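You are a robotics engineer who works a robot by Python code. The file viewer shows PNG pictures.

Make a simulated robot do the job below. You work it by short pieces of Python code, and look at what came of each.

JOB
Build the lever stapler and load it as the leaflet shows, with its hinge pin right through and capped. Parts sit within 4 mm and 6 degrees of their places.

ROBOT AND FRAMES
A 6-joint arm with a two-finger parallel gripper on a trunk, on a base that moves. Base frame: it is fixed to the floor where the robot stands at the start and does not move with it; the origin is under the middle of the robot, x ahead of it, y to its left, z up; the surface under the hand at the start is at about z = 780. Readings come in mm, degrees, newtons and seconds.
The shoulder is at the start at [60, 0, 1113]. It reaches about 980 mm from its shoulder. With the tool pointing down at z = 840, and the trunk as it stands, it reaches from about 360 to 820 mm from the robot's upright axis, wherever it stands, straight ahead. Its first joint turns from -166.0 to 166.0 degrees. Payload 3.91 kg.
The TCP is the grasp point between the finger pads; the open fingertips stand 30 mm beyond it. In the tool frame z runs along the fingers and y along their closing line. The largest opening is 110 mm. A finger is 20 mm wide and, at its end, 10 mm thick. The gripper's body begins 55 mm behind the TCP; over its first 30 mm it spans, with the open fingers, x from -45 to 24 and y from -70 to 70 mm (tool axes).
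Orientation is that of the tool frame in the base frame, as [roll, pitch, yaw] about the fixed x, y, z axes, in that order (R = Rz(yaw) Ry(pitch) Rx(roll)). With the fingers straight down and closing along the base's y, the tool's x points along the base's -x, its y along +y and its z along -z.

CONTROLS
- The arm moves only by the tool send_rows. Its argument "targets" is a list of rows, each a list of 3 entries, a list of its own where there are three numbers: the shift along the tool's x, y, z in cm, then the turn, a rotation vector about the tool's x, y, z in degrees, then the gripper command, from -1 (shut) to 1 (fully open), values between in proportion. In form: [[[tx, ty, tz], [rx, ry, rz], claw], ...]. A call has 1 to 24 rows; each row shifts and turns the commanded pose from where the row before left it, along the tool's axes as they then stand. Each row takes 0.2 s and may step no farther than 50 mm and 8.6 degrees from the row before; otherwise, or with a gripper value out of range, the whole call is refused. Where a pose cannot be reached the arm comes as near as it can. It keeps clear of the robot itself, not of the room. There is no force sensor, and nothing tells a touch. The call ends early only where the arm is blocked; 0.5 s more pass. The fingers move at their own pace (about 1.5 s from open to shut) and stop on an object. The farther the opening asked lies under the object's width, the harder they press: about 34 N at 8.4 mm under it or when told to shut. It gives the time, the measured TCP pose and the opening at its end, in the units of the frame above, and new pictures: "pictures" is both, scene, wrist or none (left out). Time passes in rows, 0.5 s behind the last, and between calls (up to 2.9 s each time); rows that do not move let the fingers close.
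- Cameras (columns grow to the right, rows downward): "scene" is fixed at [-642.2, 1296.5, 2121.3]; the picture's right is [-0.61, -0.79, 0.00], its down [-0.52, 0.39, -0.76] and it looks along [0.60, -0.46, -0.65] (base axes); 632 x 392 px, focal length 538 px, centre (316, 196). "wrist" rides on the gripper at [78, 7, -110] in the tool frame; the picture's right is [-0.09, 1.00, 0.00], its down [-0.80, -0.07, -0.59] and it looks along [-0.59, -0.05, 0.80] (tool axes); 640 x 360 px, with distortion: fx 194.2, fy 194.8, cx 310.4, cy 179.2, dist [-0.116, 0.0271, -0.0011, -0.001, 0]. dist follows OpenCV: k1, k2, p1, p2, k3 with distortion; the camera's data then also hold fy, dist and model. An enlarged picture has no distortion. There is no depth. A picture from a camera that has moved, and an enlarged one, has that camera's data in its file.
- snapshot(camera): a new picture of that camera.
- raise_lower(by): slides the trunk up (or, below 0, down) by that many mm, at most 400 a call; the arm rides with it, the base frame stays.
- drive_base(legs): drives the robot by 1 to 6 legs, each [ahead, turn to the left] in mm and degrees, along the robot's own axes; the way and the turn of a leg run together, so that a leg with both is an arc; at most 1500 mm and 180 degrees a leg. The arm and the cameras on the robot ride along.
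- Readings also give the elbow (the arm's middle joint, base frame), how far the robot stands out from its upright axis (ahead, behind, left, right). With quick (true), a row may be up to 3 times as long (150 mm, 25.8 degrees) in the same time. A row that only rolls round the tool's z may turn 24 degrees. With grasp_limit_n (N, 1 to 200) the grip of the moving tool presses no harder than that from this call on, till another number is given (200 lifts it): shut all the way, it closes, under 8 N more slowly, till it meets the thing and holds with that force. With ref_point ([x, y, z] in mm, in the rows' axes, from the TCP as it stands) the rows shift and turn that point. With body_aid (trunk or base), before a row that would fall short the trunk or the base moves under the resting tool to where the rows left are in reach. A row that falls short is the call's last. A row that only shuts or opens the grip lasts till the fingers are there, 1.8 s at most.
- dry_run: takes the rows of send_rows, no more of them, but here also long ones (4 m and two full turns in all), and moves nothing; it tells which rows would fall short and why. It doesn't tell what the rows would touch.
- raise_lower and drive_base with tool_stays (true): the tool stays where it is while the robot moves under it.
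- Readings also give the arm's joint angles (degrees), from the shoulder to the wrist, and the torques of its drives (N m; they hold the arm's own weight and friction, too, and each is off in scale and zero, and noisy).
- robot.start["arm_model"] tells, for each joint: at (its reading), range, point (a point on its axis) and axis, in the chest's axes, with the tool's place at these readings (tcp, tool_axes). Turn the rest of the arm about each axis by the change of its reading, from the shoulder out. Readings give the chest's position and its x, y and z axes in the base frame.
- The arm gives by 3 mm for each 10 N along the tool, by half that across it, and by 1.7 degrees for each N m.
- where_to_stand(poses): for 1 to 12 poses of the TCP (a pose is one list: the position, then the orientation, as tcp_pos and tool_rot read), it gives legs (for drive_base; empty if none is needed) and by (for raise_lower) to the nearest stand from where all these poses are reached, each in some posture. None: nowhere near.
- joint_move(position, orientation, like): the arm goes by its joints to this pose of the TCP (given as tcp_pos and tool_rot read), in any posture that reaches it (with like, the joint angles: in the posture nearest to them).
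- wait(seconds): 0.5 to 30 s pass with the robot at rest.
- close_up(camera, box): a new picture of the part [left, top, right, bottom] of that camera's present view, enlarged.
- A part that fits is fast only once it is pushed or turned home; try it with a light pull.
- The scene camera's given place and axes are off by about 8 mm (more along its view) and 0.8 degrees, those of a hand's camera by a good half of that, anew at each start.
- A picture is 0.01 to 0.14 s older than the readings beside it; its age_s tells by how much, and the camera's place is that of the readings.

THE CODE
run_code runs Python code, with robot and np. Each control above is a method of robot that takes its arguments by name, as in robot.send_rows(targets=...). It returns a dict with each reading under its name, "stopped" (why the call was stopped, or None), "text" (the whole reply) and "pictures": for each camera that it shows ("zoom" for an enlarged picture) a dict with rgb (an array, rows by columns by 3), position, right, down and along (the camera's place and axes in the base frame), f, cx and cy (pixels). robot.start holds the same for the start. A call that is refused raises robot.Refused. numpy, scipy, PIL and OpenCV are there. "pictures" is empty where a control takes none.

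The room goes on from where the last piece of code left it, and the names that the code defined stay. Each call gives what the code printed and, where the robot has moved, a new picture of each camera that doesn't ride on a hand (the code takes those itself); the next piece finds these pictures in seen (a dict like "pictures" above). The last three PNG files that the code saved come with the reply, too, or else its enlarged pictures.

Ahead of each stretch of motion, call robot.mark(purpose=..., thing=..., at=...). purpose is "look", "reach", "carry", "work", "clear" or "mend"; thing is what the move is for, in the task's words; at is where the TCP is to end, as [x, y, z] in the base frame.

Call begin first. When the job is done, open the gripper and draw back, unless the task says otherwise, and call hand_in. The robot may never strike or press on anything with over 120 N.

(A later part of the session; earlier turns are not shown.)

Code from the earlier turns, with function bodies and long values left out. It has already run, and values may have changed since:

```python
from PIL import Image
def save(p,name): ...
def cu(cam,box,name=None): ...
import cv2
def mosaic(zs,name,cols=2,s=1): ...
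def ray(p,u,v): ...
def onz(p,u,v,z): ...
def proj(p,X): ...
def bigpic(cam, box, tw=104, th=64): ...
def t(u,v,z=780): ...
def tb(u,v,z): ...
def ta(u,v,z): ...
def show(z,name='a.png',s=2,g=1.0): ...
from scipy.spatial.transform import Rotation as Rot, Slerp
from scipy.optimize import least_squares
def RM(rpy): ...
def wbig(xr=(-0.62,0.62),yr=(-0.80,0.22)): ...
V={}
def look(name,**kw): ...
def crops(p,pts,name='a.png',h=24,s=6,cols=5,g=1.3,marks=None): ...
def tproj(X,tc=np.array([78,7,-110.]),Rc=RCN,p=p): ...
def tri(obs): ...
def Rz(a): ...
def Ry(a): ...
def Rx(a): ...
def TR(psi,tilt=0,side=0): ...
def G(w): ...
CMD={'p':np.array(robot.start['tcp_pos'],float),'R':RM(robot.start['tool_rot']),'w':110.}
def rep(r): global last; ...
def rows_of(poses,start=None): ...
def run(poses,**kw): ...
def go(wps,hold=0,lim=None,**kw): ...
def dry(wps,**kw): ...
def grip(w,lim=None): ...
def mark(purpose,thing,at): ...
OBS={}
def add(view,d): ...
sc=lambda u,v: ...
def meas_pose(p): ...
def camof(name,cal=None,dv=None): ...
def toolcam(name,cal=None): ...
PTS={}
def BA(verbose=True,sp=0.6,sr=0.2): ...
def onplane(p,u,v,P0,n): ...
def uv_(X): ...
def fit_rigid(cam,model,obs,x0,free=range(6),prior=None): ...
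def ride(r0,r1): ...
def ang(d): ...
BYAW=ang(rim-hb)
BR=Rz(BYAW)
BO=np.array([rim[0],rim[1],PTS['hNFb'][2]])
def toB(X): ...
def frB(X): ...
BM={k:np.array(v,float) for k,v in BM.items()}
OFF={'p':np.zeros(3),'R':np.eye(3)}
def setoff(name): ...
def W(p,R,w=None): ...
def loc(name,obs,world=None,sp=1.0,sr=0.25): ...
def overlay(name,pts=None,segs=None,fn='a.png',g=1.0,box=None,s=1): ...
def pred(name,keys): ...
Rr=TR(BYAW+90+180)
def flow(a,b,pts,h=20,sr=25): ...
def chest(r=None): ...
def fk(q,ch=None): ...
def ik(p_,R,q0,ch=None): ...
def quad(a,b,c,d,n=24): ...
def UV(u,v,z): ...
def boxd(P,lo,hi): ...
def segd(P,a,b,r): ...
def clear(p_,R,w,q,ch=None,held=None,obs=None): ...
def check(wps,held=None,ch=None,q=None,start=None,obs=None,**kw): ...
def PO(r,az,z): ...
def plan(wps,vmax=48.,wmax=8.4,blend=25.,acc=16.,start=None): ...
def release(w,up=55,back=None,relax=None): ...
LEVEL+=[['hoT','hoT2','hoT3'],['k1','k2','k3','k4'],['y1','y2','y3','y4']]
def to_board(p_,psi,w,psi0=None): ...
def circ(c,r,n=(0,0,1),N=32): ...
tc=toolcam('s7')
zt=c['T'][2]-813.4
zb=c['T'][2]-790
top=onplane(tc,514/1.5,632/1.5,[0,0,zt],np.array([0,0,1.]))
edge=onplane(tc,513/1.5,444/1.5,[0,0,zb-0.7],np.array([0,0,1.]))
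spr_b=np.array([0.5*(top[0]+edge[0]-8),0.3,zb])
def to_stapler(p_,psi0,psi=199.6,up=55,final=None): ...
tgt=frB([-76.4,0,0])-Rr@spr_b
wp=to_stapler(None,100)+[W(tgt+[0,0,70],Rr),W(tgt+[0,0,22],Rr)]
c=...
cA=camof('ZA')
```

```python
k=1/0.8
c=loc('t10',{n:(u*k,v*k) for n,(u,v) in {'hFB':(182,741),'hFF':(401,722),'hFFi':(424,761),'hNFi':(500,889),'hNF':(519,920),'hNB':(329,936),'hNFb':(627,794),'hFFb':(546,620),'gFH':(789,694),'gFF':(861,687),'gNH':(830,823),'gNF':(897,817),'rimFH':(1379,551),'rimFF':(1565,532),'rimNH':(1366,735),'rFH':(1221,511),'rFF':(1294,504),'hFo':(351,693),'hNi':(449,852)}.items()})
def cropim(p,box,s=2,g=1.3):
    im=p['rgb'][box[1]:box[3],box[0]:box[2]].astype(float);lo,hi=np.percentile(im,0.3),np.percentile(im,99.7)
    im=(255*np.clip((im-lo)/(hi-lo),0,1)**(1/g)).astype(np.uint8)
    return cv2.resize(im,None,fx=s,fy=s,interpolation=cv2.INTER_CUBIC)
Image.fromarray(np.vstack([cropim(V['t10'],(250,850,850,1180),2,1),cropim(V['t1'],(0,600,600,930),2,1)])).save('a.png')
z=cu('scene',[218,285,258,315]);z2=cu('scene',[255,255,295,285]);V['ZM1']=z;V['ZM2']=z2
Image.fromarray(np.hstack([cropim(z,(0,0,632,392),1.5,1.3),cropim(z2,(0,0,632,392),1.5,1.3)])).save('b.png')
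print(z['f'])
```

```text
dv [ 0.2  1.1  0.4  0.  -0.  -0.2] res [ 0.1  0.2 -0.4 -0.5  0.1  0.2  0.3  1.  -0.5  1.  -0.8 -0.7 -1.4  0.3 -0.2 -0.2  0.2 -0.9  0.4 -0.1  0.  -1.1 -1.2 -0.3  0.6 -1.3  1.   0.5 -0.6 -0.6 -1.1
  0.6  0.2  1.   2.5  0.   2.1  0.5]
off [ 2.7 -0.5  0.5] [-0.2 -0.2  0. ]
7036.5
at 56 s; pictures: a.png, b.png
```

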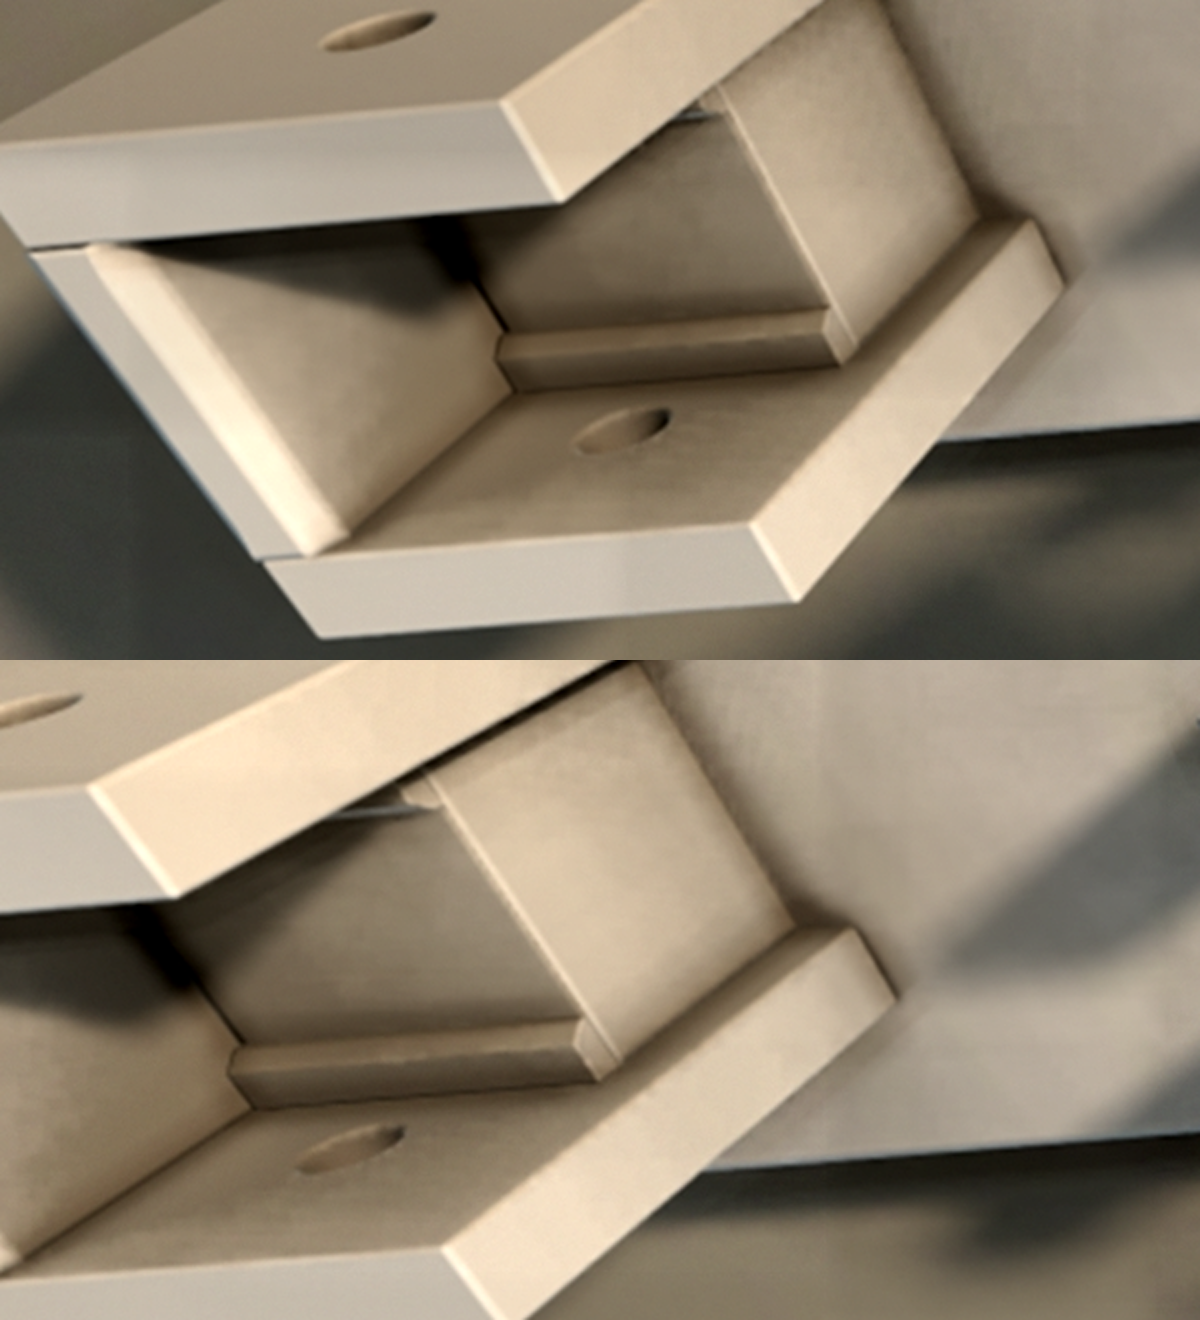

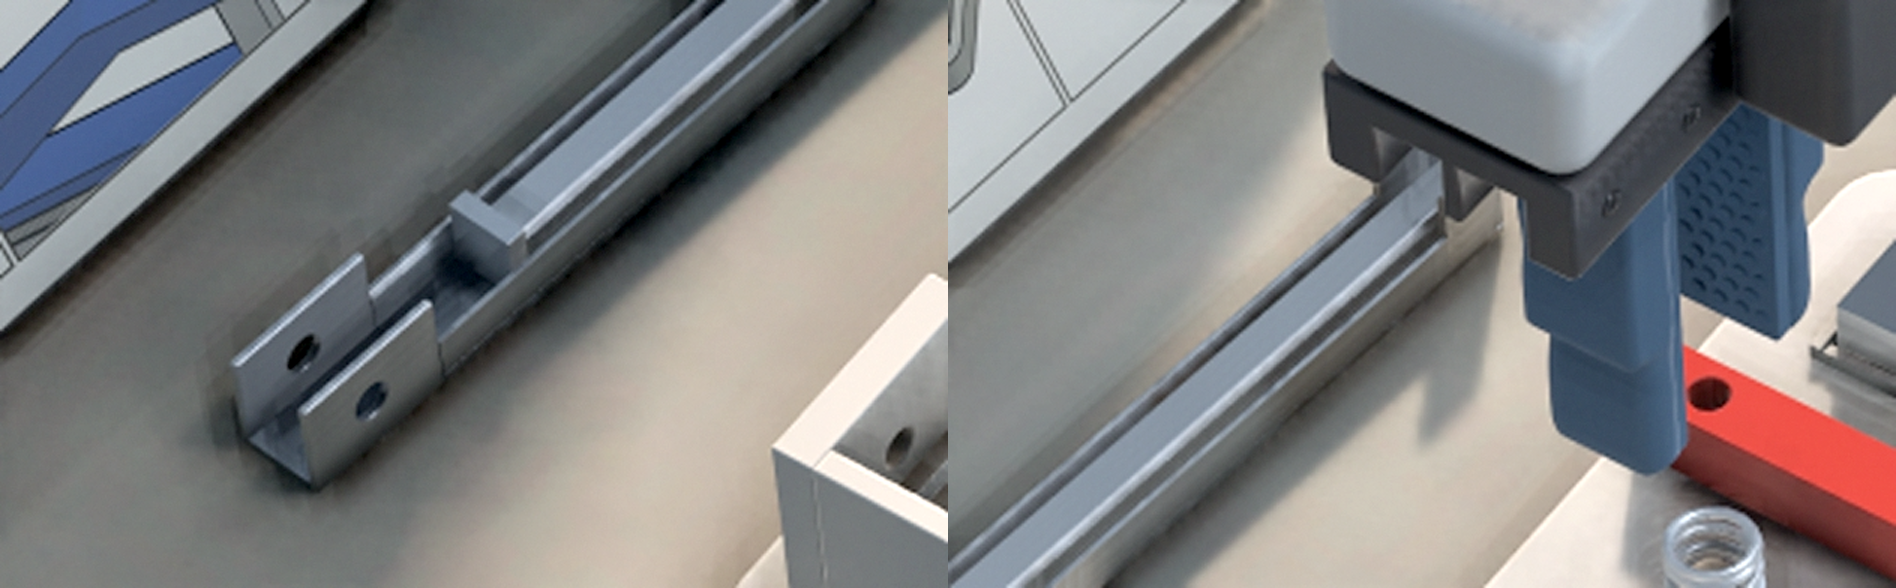

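```python
BX,BY,BZ=BR.T
c=camof('t10')
for n,uv in dict(ledgeR=(515,392),ledgeF=(843,366),shelfF=(857,350),ch0=(312,555),ch1=(350,532),back=(264,560),hole=(621,431)).items(): print(n,toB(onplane(c,250+uv[0]/2,850+uv[1]/2,frB([0,-13.9,0]),BY)))
sh=toB(onplane(c,250+857/2,850+350/2,frB([0,-13.9,0]),BY))
print('ledge in',toB(onz(c,250+828/2,850+307/2,BO[2]+sh[2])),toB(onz(c,250+720/2,850+115/2,BO[2]+sh[2])))
m1=camof('ZM1');cA=camof('ZA')
for n,(u,v,z) in dict(botRN=(313,490,781),topRN=(303,410,801),topRF=(232,363,801),topFN=(431,300,801),topFF=(359,254,801),hole=(371,400,792.5),st1=(450,203,797),st2=(467,190,797),st3=(524,232,797),st4=(508,246,797)).items(): print(n,toB(onz(m1,u/1.5,v/1.5,z)))
print('t10',toB(onz(c,172*k,67*k,801)),toB(onz(c,1470*k,84*k,801)))
mR=frB([-238,122.7,0]);mF=frB([-9.2,98.7,0]);mdir=(mF-mR)/np.linalg.norm(mF-mR);print(ang(mdir))
mg=mR+mdir*75;mg[2]=868
OFF['p']=np.array([1.5,0,1.]);OFF['R']=np.eye(3)
wp=[(CMD['p']+[5,15,12],TR(190),40),W(mg+[0,0,12],TR(ang(mdir)+190),40),W(mg,TR(ang(mdir)+180),40)];check(wp)
show(np.zeros((8,8,3),np.uint8),'a.png',1)
```

```text
ledgeR [-228.6  -13.9   26.1]
ledgeF [-199.1  -13.9   26.3]
shelfF [-199.3  -13.9   23.6]
ch0 [-229.9  -13.9   49.9]
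ch1 [-228.9  -13.9   46.9]
back [-233.7  -13.9   50. ]
hole [-214.1  -13.9   34.3]
ledge in [-199.8   -9.6   23.6] [-200.3    8.3   23.6]
botRN [-239.6  114.9  -17.7]
topRN [-239.3  114.4    2.3]
topRF [-238.1  129.9    2.3]
topFN [-211.4  111.3    2.3]
topFF [-210.3  126.9    2.3]
hole [-227.2  111.7   -6.2]
st1 [-192.   123.6   -1.7]
st2 [-188.5  123.    -1.7]
st3 [-190.3  109.8   -1.7]
st4 [-193.9  110.2   -1.7]
t10 [-211.2  111.     2.3] [-9.6 90.5  2.3]
-76.355191026302
14 rows; min clear [('leaf-fing', 47, 13), ('leaf-body', 59, 13), ('leaf-cam', 104, 7), ('leaf-wrist', 113, 13)] 
  qend [ 12.7  52.3  86.8  -0.   40.9 -40.4] maxdq [0.2 1.6 3.1 0.1 1.6 7.9] q5min 27.0
at 56 s; pictures: a.png
```

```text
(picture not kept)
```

```python
mark('reach','magazine',[mg[0],mg[1],814])
go(wp)
p=look('m0',xr=(-0.9,0.6),yr=(-0.98,0.25));overlay('m0',[frB(x) for x in BM.values()],g=1.3)
```

```text
t 58.8 tcp [392.1, 809.6, 867.2] d [1.6 0.5 0.2] rot [179.7, -0.2, -76.4] drot [-0.3  0.2 -0. ] w 39.6 stop None
   q [12.8, 52.4, 0.0, 86.8, 0.0, 41.1, -40.5] tq [0.35, -23.02, -0.97, -5.75, -0.04, -0.05, -0.19] chest [100.9, 206.1, 1112.5]
at 59 s; pictures: scene, a.png
```

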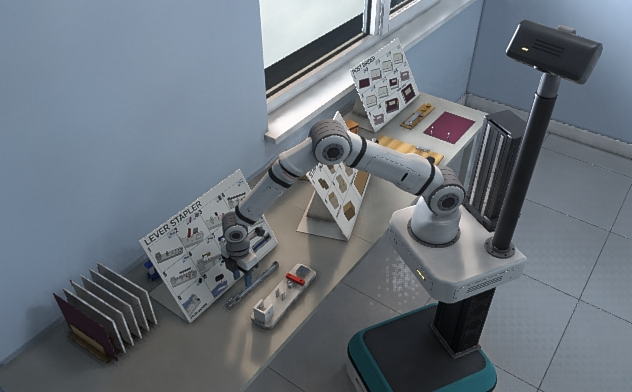

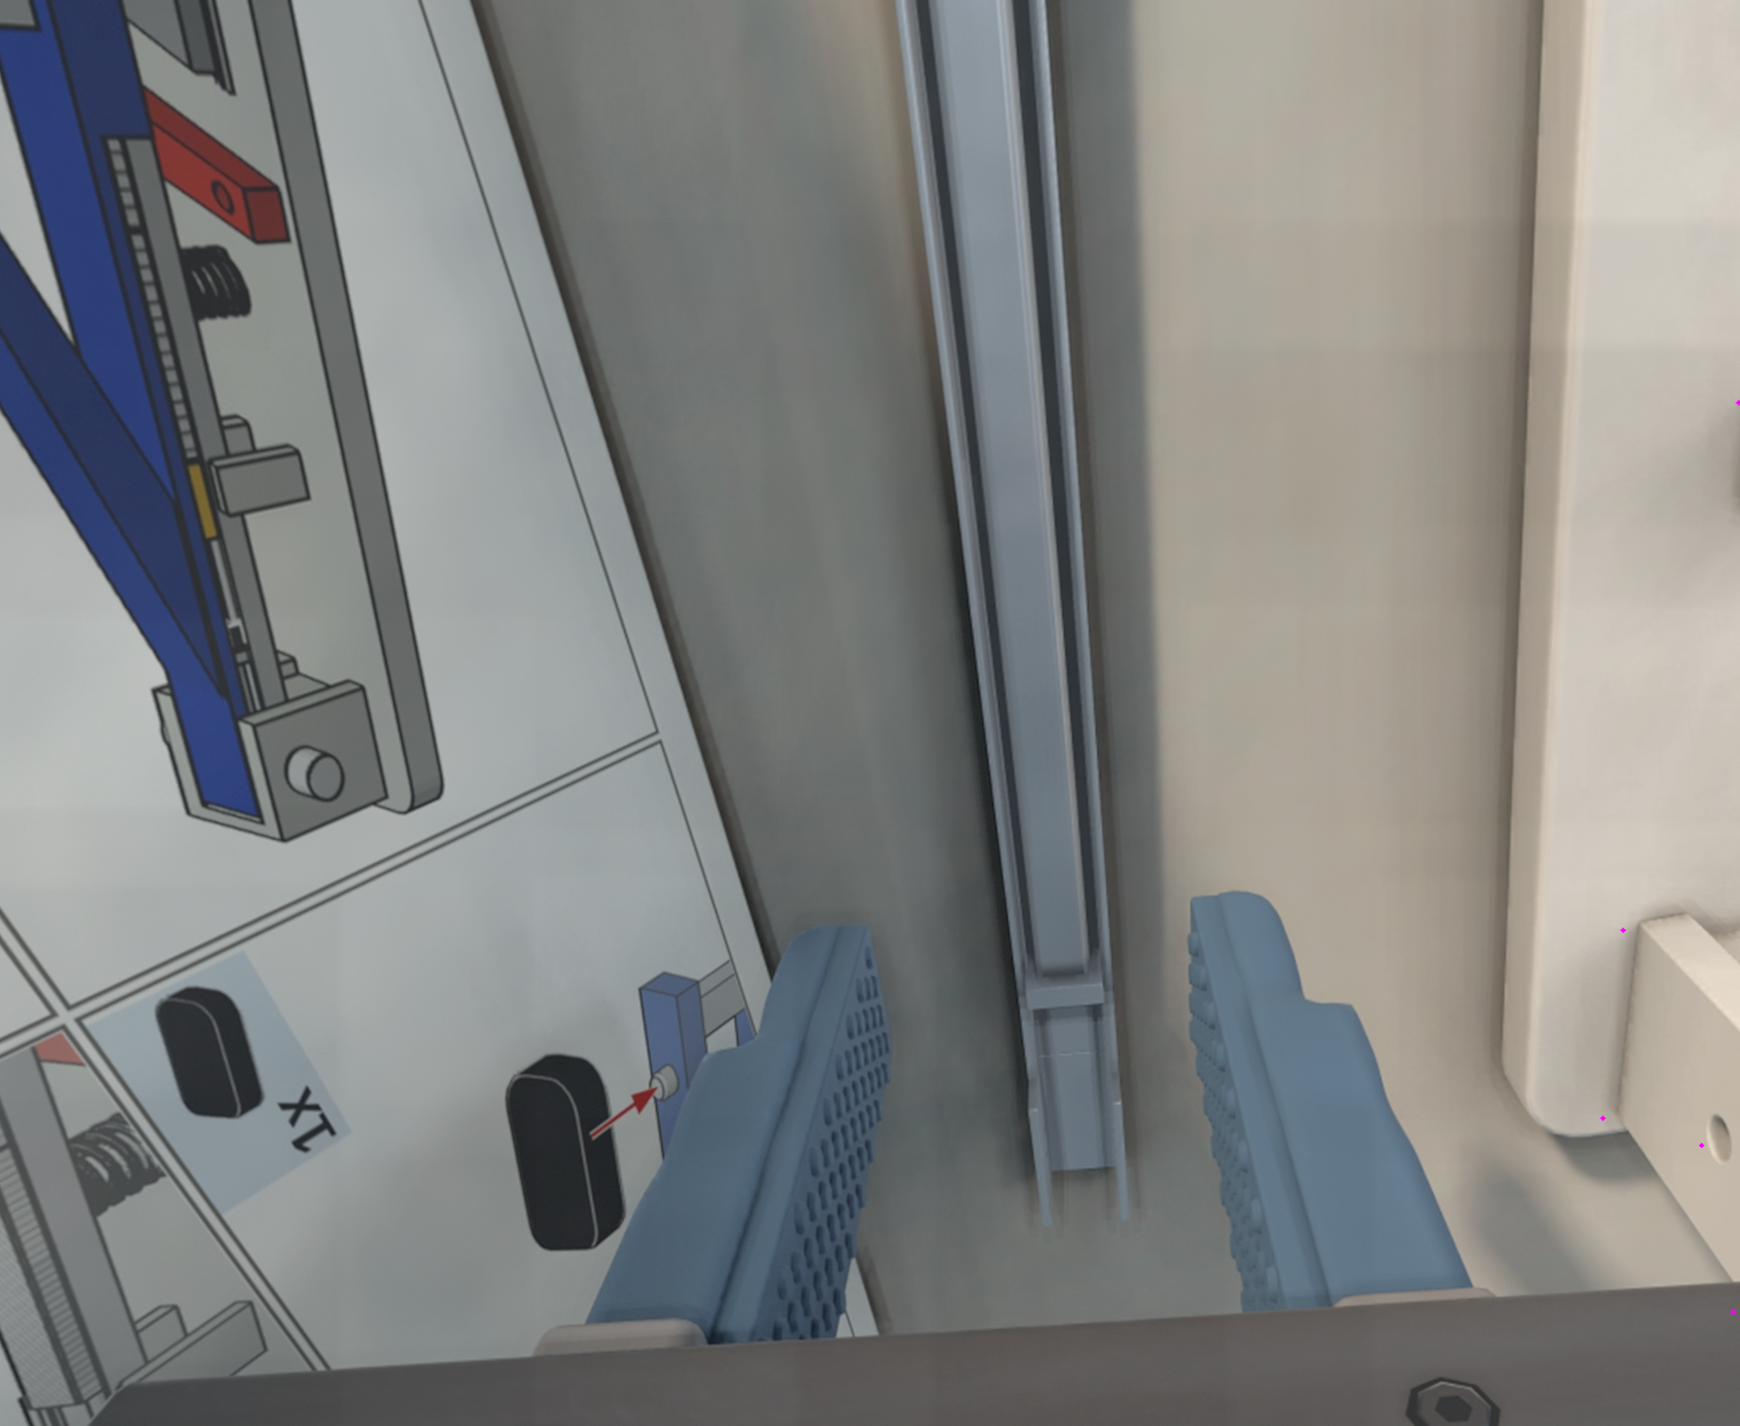

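```python
p=look('m0w',xr=(-0.2,1.5),yr=(-1.0,0.2));overlay('m0w',[frB(x) for x in BM.values()],g=1.0)
```

```text
at 59 s; pictures: a.png
```

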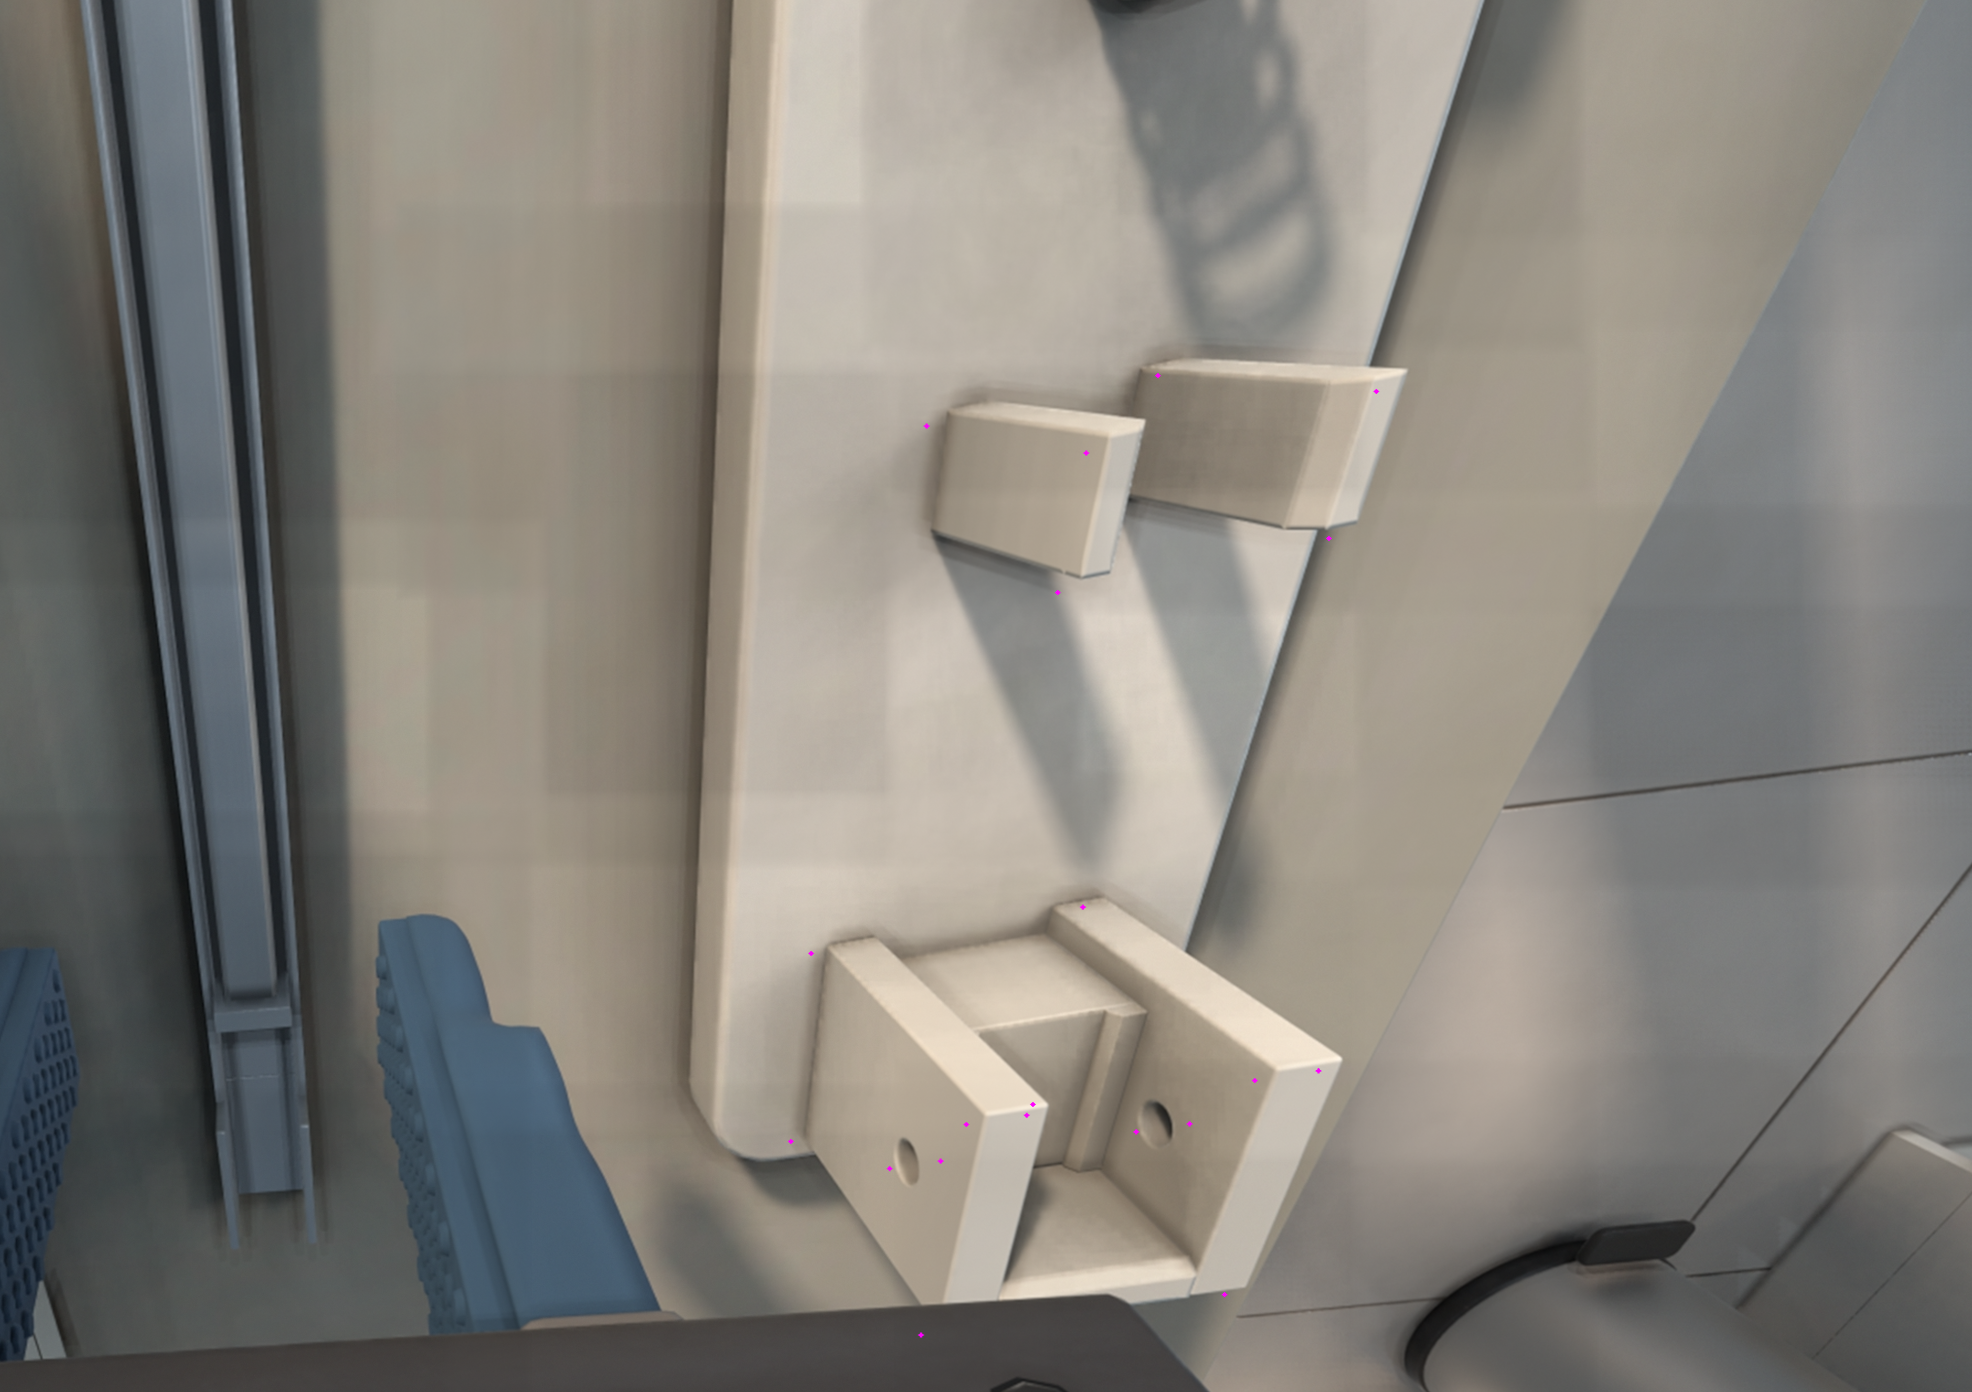

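```python
add('m0w',{'gFF':(1108,435),'gFH':(1082,577),'gNF':(1407,370),'gNH':(1358,521),'gFFb':(947,411),'hFFb':(829,944),'hFF':(986,1115),'hFFi':(1048,1105),'hNFi':(1276,1070),'hNF':(1342,1058),'hNB':(1247,1286),'hNFb':(1104,897),'hFo':(906,1161),'hNi':(1155,1124),'hFFib':(876,936),'hNFib':(1053,905),
 'mSFr':(217,1032),'mSNr':(291,1026),'mSFf':(215,1015),'mSNf':(290,1009),'mLFf':(217,1131),'mLNf':(310,1124),'mLFr':(231,1249),'mLNr':(318,1242)})
add('t10',{n:(u*k,v*k) for n,(u,v) in {'hFB':(182,741),'hFF':(401,722),'hFFi':(424,761),'hNFi':(500,889),'hNF':(519,920),'hNB':(329,936),'hNFb':(627,794),'hFFb':(546,620),'gFH':(789,694),'gFF':(861,687),'gNH':(830,823),'gNF':(897,817),'rimFH':(1379,551),'rimFF':(1565,532),'rimNH':(1366,735),'rFH':(1221,511),'rFF':(1294,504),'hFo':(351,693),'hNi':(449,852),'mLNf':(172,68),'mFN':(1470,84)}.items()})
add('t8',{'rimFH':(1183,311),'rimFF':(1436,288),'rimNH':(1160,551),'gFH':(383,514),'gFF':(481,505),'gNH':(440,680),'gNF':(531,673),'gFFb':(531,405),'rFH':(971,265),'rFF':(1072,257),'hNF':(19,813),'hNFb':(172,627),'hFFb':(60,401)})
add('t5',{'rimFH':(891,366),'rimFF':(1163,339),'pegS':(498,575),'gFF':(50,590),'gNH':(77,774),'gNF':(174,767),'gFFb':(213,467),'gNFb':(302,627),'rFH':(601,320),'rFF':(710,310)})
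add('t0',{'mFF':(863,19),'mFN':(862,105)})
add('ZA',{'mFF':sc(988,67),'mFN':sc(1043,101)})
add('ZM1',{n:(u/1.5,v/1.5) for n,(u,v) in dict(mLNr=(303,410),mLFr=(232,363),mLNf=(431,300),mLFf=(359,254),mSFr=(450,203),mSFf=(467,190),mSNf=(524,232),mSNr=(508,246),hFB=(773,450),hFF=(930,274)).items()})
LEVEL+=[['mLNr','mLFr','mLNf','mLFf','mFF','mFN'],['mSFr','mSFf','mSNf','mSNr']]
for v in ['s0','s1']: OBS['hoB'].pop(v,None) if v=='s1' else None
BA(sp=0.9)
def fitbase():
    global BO,BR,BYAW,BX,BY,BZ
    ks=[k for k in BM if k in PTS]
    s=least_squares(lambda x:np.ravel([Rz(x[3])@BM[k]+x[:3]-PTS[k] for k in ks]),np.r_[BO,BYAW])
    BO=s.x[:3];BYAW=s.x[3];BR=Rz(BYAW);BX,BY,BZ=BR.T;print('base',BO,round(BYAW,2),'rms',np.sqrt((s.fun**2).mean()).round(2))
fitbase()
for n in PTS:
    if PTS[n][1]>400: print(n,toB(PTS[n]),end='; ')
show(np.zeros((8,8,3),np.uint8),'a.png',1)
```

```text
{'tc': array([  74.61,    8.2 , -107.31]), 'rv': array([ 0.07, -0.02,  0.11]), 'sp': array([ 7.76, 11.37,  3.23]), 'sr': array([-0.09, -0.52, -0.35]), 'fa': np.float64(9.719758964700414), 'fe': np.float64(2.0140656282579315)} 
sd [0.45 0.32 0.68 0.09 0.11 0.09 3.43 2.05 4.33 0.09 0.11 0.08 0.12 0.22]
ZA None rms 0.59 []
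ZB None rms 0.61 []
ZM1 None rms 0.55 []
m0w [ 0.72  0.34 -0.42  0.11 -0.07 -0.18] rms 0.92 [('mLNr', [-4.1, -0.0])]
s0 [ 0.25 -0.74  0.4  -0.1  -0.04  0.02] rms 0.91 []
s1 [ 0.11 -0.68 -0.24 -0.01  0.14 -0.12] rms 1.07 [('k1', [-3.4, 0.6])]
s2 [ 0.26  0.93  0.04 -0.01  0.09  0.  ] rms 0.54 []
s4 [ 0.35 -0.05 -0.73  0.05 -0.08 -0.15] rms 0.5 []
s6 [-0.28  1.    1.01 -0.01  0.01 -0.04] rms 0.51 []
t0 [ 0.1  -1.41  0.19 -0.13 -0.1   0.02] rms 0.94 []
t1 [-0.81 -0.59  0.2  -0.08  0.01 -0.01] rms 0.66 []
t10 [-0.39 -0.    0.19  0.04 -0.03 -0.1 ] rms 0.63 []
t5 [-0.53  0.26 -0.25 -0.03 -0.01  0.02] rms 0.44 []
t8 [ 0.07  0.62 -0.35  0.08  0.06  0.04] rms 0.56 []
fing [-0.61 -0.   -1.57 -0.52  1.28 -1.97  3.6  -1.18  0.96  0.38  1.64  5.6  -2.06 -0.45  0.08 -1.57  0.58  0.35 -1.6   0.07]
base [338.3 615.6 798.5] -70.25 rms 0.21
rimFH [-18.6  20.3   2.8]; rimFF [18.2 20.2  2.8]; rimNH [-18.4 -20.6   2.9]; rimNF [ 18.4 -20.5   2.9]; hFB [-233.4   21.1   50.4]; hFF [-193.8   21.2   50.4]; hFFi [-193.9   13.7   50.4]; hNFi [-193.9  -13.7   50.4]; hNF [-193.7  -21.1   50.5]; hNB [-233.3  -21.5   50.4]; hNFb [-194.   -21.4    0.3]; pegF [-44.3  22.3  10.1]; pegS [-76.5   0.2  15. ]; hFFb [-193.9   21.2    0.3]; pegN [-44.2 -22.   10.1]; gFH [-133.2   13.9   34.8]; gFF [-119.6   14.    34.7]; gNH [-133.3  -13.9   34.8]; gNF [-119.5  -13.9   34.8]; gFFb [-119.7   13.8    0.3]; gNFb [-119.7  -13.8    0.3]; hNi [-214.1  -14.    34. ]; hFFib [-194.    13.6    0.3]; hNFib [-194.   -14.     0.3]; hFo [-214.    21.2   34. ]; hNo [-213.   -20.9   34. ]; hFi [-212.8   14.1   34. ]; mSFr [-191.3  123.9   -1.9]; mSNr [-193.   110.7   -2. ]; mSFf [-187.8  123.4   -1.9]; mSNf [-189.5  110.3   -1.9]; mLFf [-209.5  127.3    2.4]; mLNf [-210.9  110.9    2.6]; mLFr [-237.4  130.2    2.5]; mLNr [-238.8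  114.4    2.6]; rFH [-51.2  33.3  13.9]; rFF [-37.6  33.2  13.9]; mFN [-9.8 90.3  2.5]; mFF [ -8.4 107.1   2.5];
at 59 s; pictures: a.png
```

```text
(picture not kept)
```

```python
mR=(PTS['mLNr']+PTS['mLFr'])/2;mF=(PTS['mFF']+PTS['mFN'])/2;myaw=ang(mF-mR);MR=Rz(myaw);MO=np.array([mR[0],mR[1],780.7]);print(myaw,MO)
MM={n:(PTS[n]-MO)@MR for n in PTS if n.startswith('m')};print(MM)
setoff('m0w')
g=MO+MR@[76,0,32]
go([W(g,TR(myaw+180),30)],acc=8)
grip(0,lim=200)
p=look('m1',xr=(-0.4,0.5),yr=(-0.98,0.25));overlay('m1',[PTS[n] for n in MM],g=1.3,s=0.8)
```

```text
-76.12628248761602 [372.9 881.1 780.7]
{'mSFr': array([46.4,  6.4, 15.9]), 'mSNr': array([46.1, -6.9, 15.8]), 'mSFf': array([50. ,  6.2, 15.9]), 'mSNf': array([49.6, -6.9, 15.8]), 'mLFf': array([27.9,  7.9, 20.2]), 'mLNf': array([28.2, -8.6, 20.4]), 'mLFr': array([-0.1,  7.9, 20.3]), 'mLNr': array([ 0.1, -7.9, 20.4]), 'mFN': array([230.4,  -8.4,  20.3]), 'mFF': array([230.1,   8.4,  20.3])}
off [ 2.4  0.5 -0.2] [-0.1  0.  -0.1]
t 60.1 tcp [389.6, 806.6, 812.6] d [ 0.8 -0.2 -0.3] rot [180.0, -0.2, -76.3] drot [-0.3 -0.  -0.3] w 30.6 stop None
   q [12.7, 57.7, 0.0, 86.2, -0.2, 36.2, -40.5] tq [0.62, -22.95, -1.16, -6.16, -0.11, 0.05, -0.29] chest [101.0, 206.3, 1112.5]
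t 60.8 tcp [389.6, 806.7, 812.1] d [ 0.8 -0.1 -0.8] rot [180.0, -0.3, -76.3] drot [-0.4 -0.  -0.3] w 16.2 stop None
   q [12.7, 57.7, 0.0, 86.1, -0.2, 36.3, -40.4] tq [0.46, -23.38, -0.62, -5.84, -0.04, -0.01, -0.16] chest [101.0, 206.2, 1112.5]
at 61 s; pictures: scene, a.png
```

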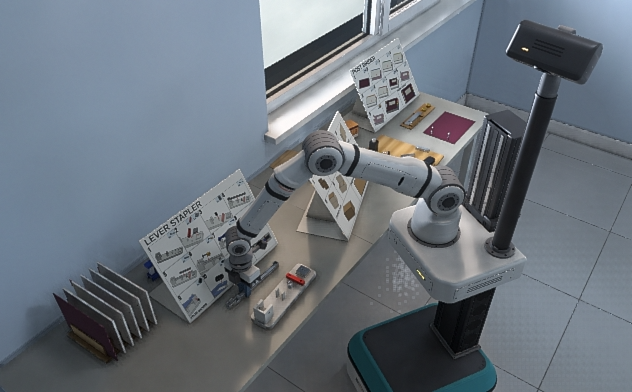

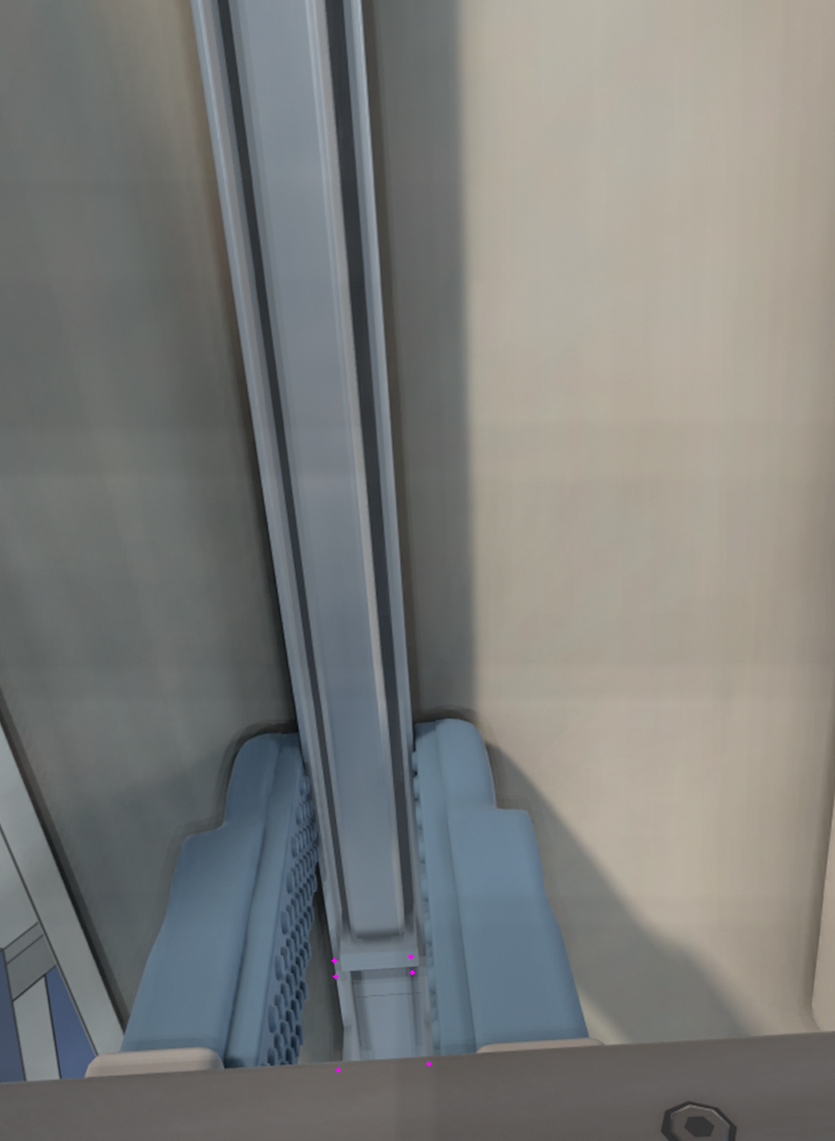

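```python
tc=toolcam('m1');zb=812.3-780.7
a=onplane(tc,343/0.8,971/0.8,[0,0,zb-15.9],np.array([0,0,1.]));b=onplane(tc,418/0.8,966/0.8,[0,0,zb-15.9],np.array([0,0,1.]));print(a,b)
mag_o=np.array([(a[0]+b[0])/2-46.25,0.1,zb]);print(mag_o)
Rm=TR(BYAW+180)
OFF['p']=np.array([1.3,0.3,0.]);OFF['R']=Rot.from_rotvec([-0.2,0,-0.2],degrees=True).as_matrix()
tgt=frB([-227.5,0,23.6])-Rm@mag_o;print(tgt)
wp=[(CMD['p']+[0,0,75],None,None),W(tgt+[0,0,55],Rm),W(tgt+[0,0,34],Rm)];check(wp)
mark('carry','magazine',tgt)
go(wp,acc=10,vmax=35,blend=18)
p=look('m2',xr=(-0.5,0.6),yr=(-0.98,0.25));overlay('m2',[frB(x) for x in BM.values()],g=1.2)
z=cu('scene',[235,250,335,330]);V['ZM3']=z;show(z,'b.png',2,1.3)
```

```text
[-28.8  -6.3  15.7] [-28.8   6.7  15.7]
[-75.    0.1  31.6]
[286.9 759.1 853.7]
7 rows; min clear [('leaf-body', 42, 0), ('leaf-fing', 47, 0), ('leaf-wrist', 95, 0), ('leaf-cam', 105, 0)] 
  qend [  4.9  41.6 106.3   0.1  31.8 -39.1] maxdq [2.9 4.3 6.7 0.  2.8 0.7] q5min 32.0
t 63.1 tcp [287.8, 758.9, 888.3] d [2.2 0.1 0.6] rot [-179.9, 0.1, -70.2] drot [-0.1 -0.1 -0.2] w 16.2 stop None
   q [5.1, 41.4, 0.0, 106.5, 0.2, 31.9, -39.1] tq [0.67, -19.71, -0.8, -5.48, -0.19, 0.04, -0.1] chest [100.9, 206.1, 1112.5]
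at 63 s; pictures: scene, a.png, b.png
```

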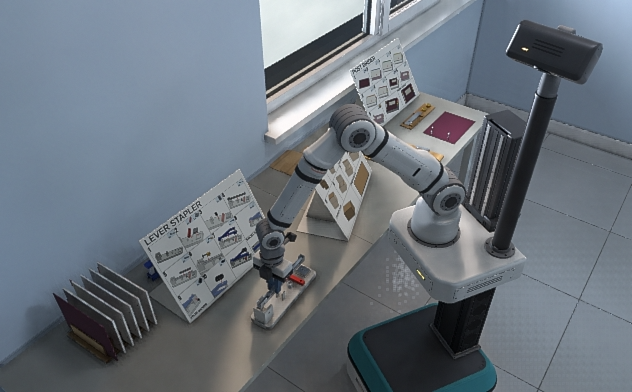

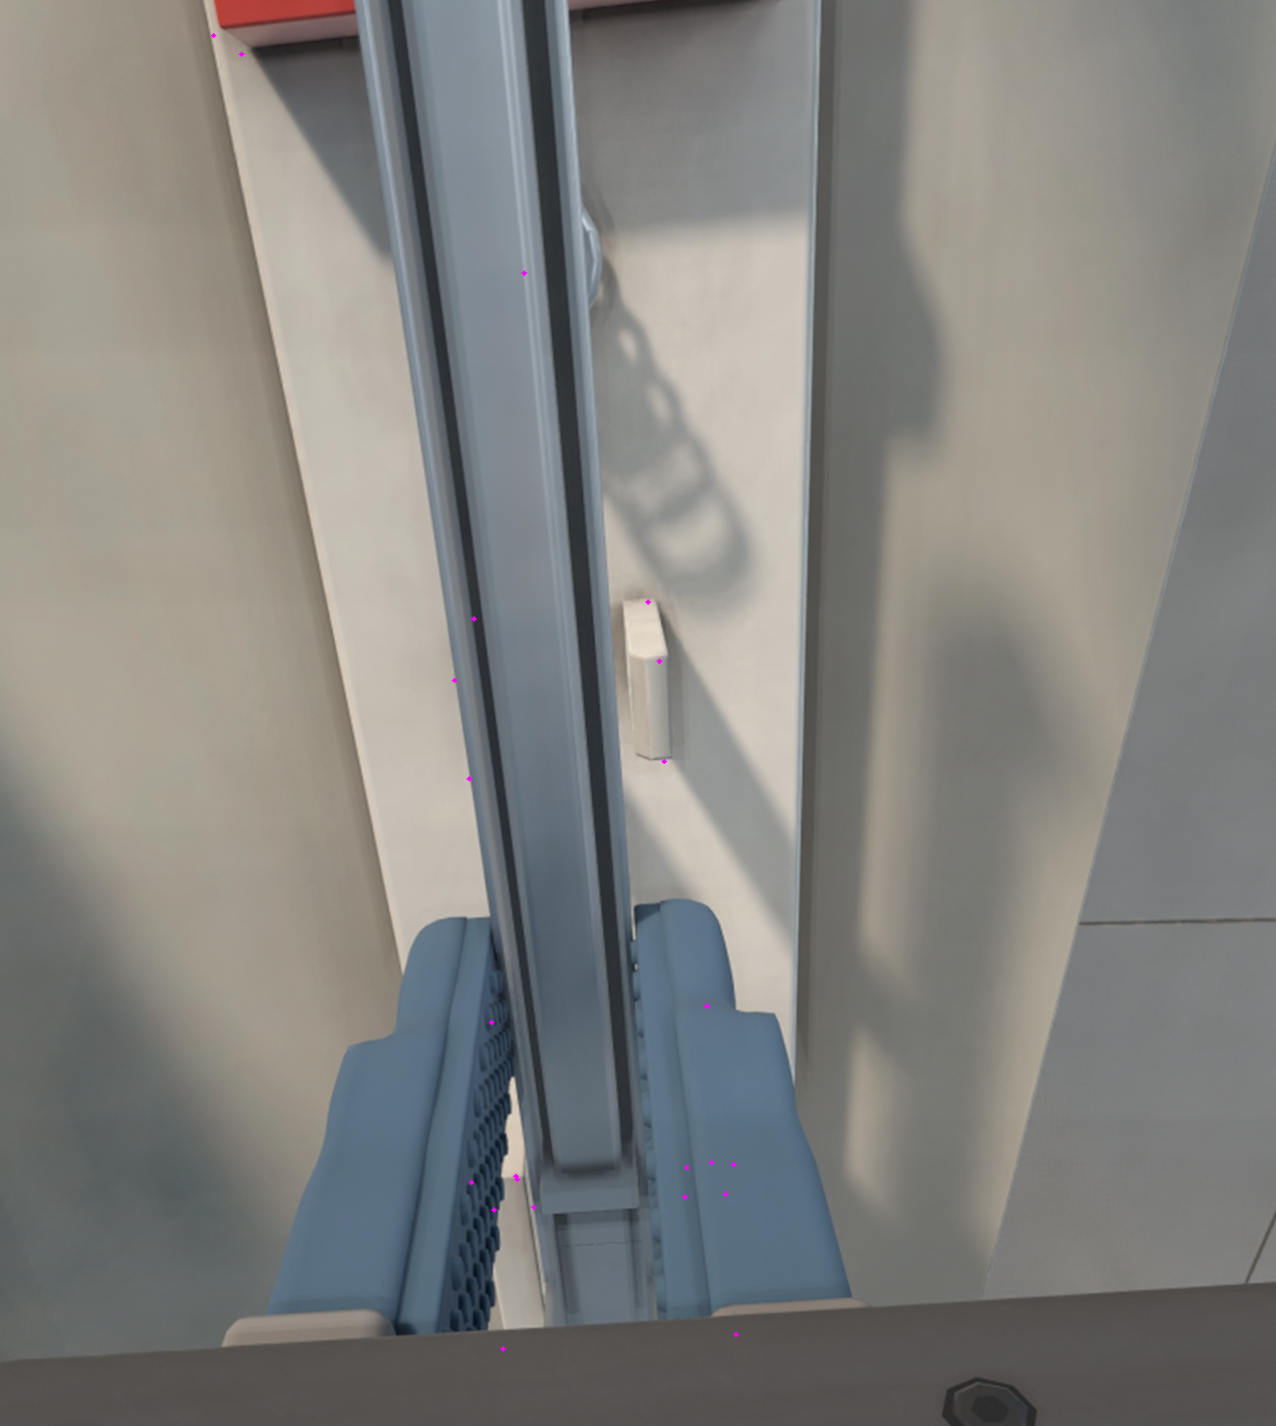

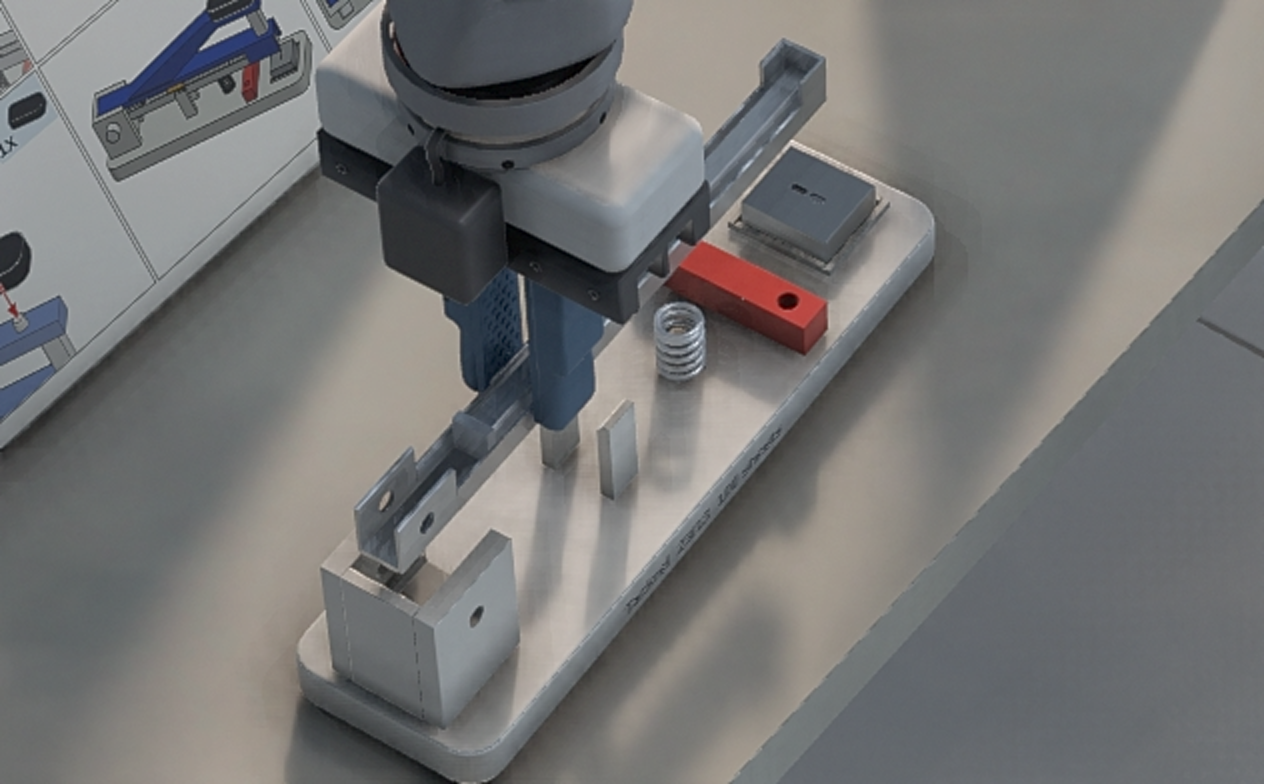

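```python
BM['rFH']=np.array([-51.2,33.3,13.9]);BM['rFF']=np.array([-37.6,33.2,13.9]);BM['rFHb']=np.array([-51.3,33.3,0.3])
c=loc('m2',{'gNF':(667,655),'gNH':(672,757),'gNFb':(654,598),'rFH':(221,27),'rFHb':(249,47)})
FL=np.diag([1.,-1,-1])
def magw(c,X): return c['T']+(mag_o+np.array(X)@FL)@c['R'].T
print('rear',toB(magw(c,[0,0,0])),'front',toB(magw(c,[230,0,0])))
s=camof('ZM3')
def box_segs(lo,hi):
    x0,y0,z0=lo;x1,y1,z1=hi
    return [np.array([[x0,y0,z],[x1,y0,z],[x1,y1,z],[x0,y1,z],[x0,y0,z]]) for z in (z0,z1)]+[np.array([[x,y,z0],[x,y,z1]]) for x in (x0,x1) for y in (y0,y1)]
msegs=box_segs((0,-8.3,0),(28,8.3,20.3))+box_segs((216,-8.3,0),(230.2,8.3,20.3))+[circ([14,-8.3,10.7],3.5,(0,1,0))]
overlay('ZM3',[frB(x) for x in BM.values()],[magw(c,q) for q in msegs],s=3,g=1.3,box=(130,0,490,392))
overlay('m2',segs=[magw(c,q) for q in box_segs((28,-8.3,0),(216,8.3,8))+box_segs((46.2,-6.7,8),(49.8,6.7,15.9))],fn='b.png',box=(300,0,800,1400),s=0.8,g=1.3)
```

```text
dv [ 0.8  1.  -0.1 -0.1 -0.   0. ] res [ 0.1  0.7 -0.6 -0.4  0.5 -0.3  0.2  0.2 -0.3 -0.2]
off [3.  1.  1.5] [ 0.  -0.  -0.1]
rear [-227.7    1.8   59.4] front [ 2.3  2.1 58.6]
at 63 s; pictures: a.png, b.png
```

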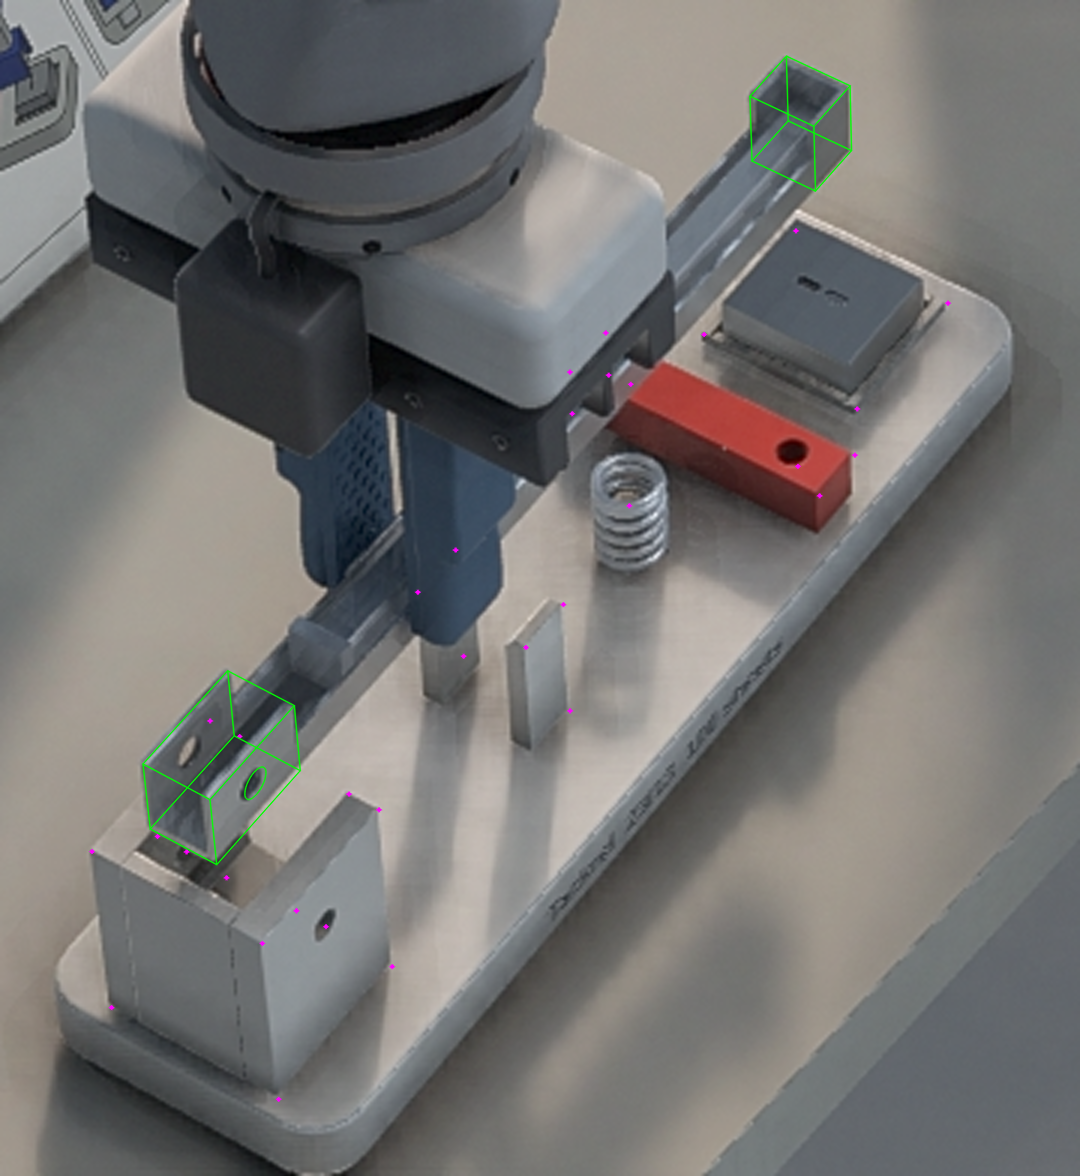

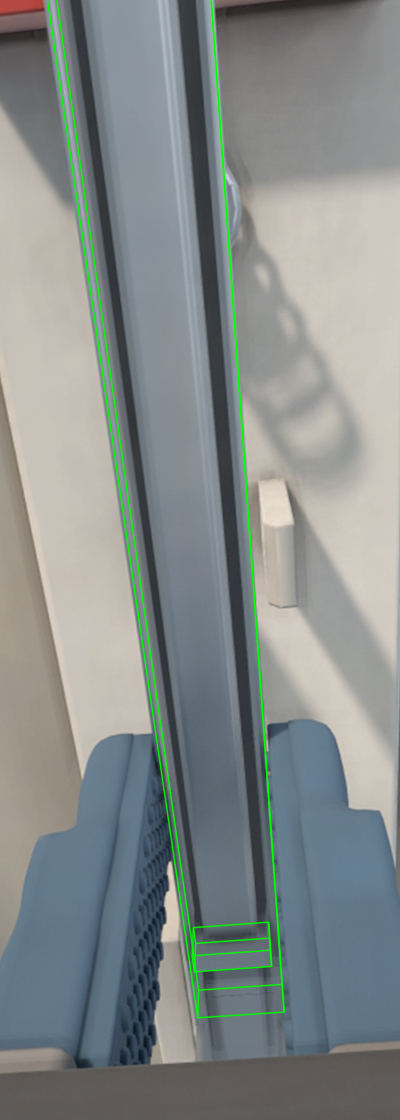

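```python
tgt=frB([-227.2,0,23.6])-Rm@mag_o
go([W(tgt+[0,0,29],Rm),W(tgt+[0,0,13],Rm)],acc=5,blend=2)
p=look('m3',xr=(-0.5,0.6),yr=(-0.98,0.25));overlay('m3',[frB(x) for x in BM.values()],g=1.2,box=(100,0,950,1000))
print(pred('m3',['gNF','gNH','gNFb','gFF','gFH','rFH','rFHb']))
```

```text
t 64.3 tcp [286.2, 757.8, 864.4] d [ 2.2 -0.  -0.8] rot [-179.9, 0.1, -70.2] drot [ 0.1 -0.1 -0.1] w 16.2 stop None
   q [5.0, 44.1, 0.0, 106.6, 0.1, 29.1, -38.9] tq [-0.49, -20.13, -0.92, -5.56, 0.0, -0.11, -0.16] chest [101.0, 206.0, 1112.5]
{'gNF': [650.5, 722.3], 'gNH': [656.4, 832.5], 'gNFb': [639.3, 646.0], 'gFF': [417.4, 743.5], 'gFH': [436.1, 851.3], 'rFH': [128.4, 3.6], 'rFHb': [168.0, 27.8]}
at 64 s; pictures: scene, a.png
```

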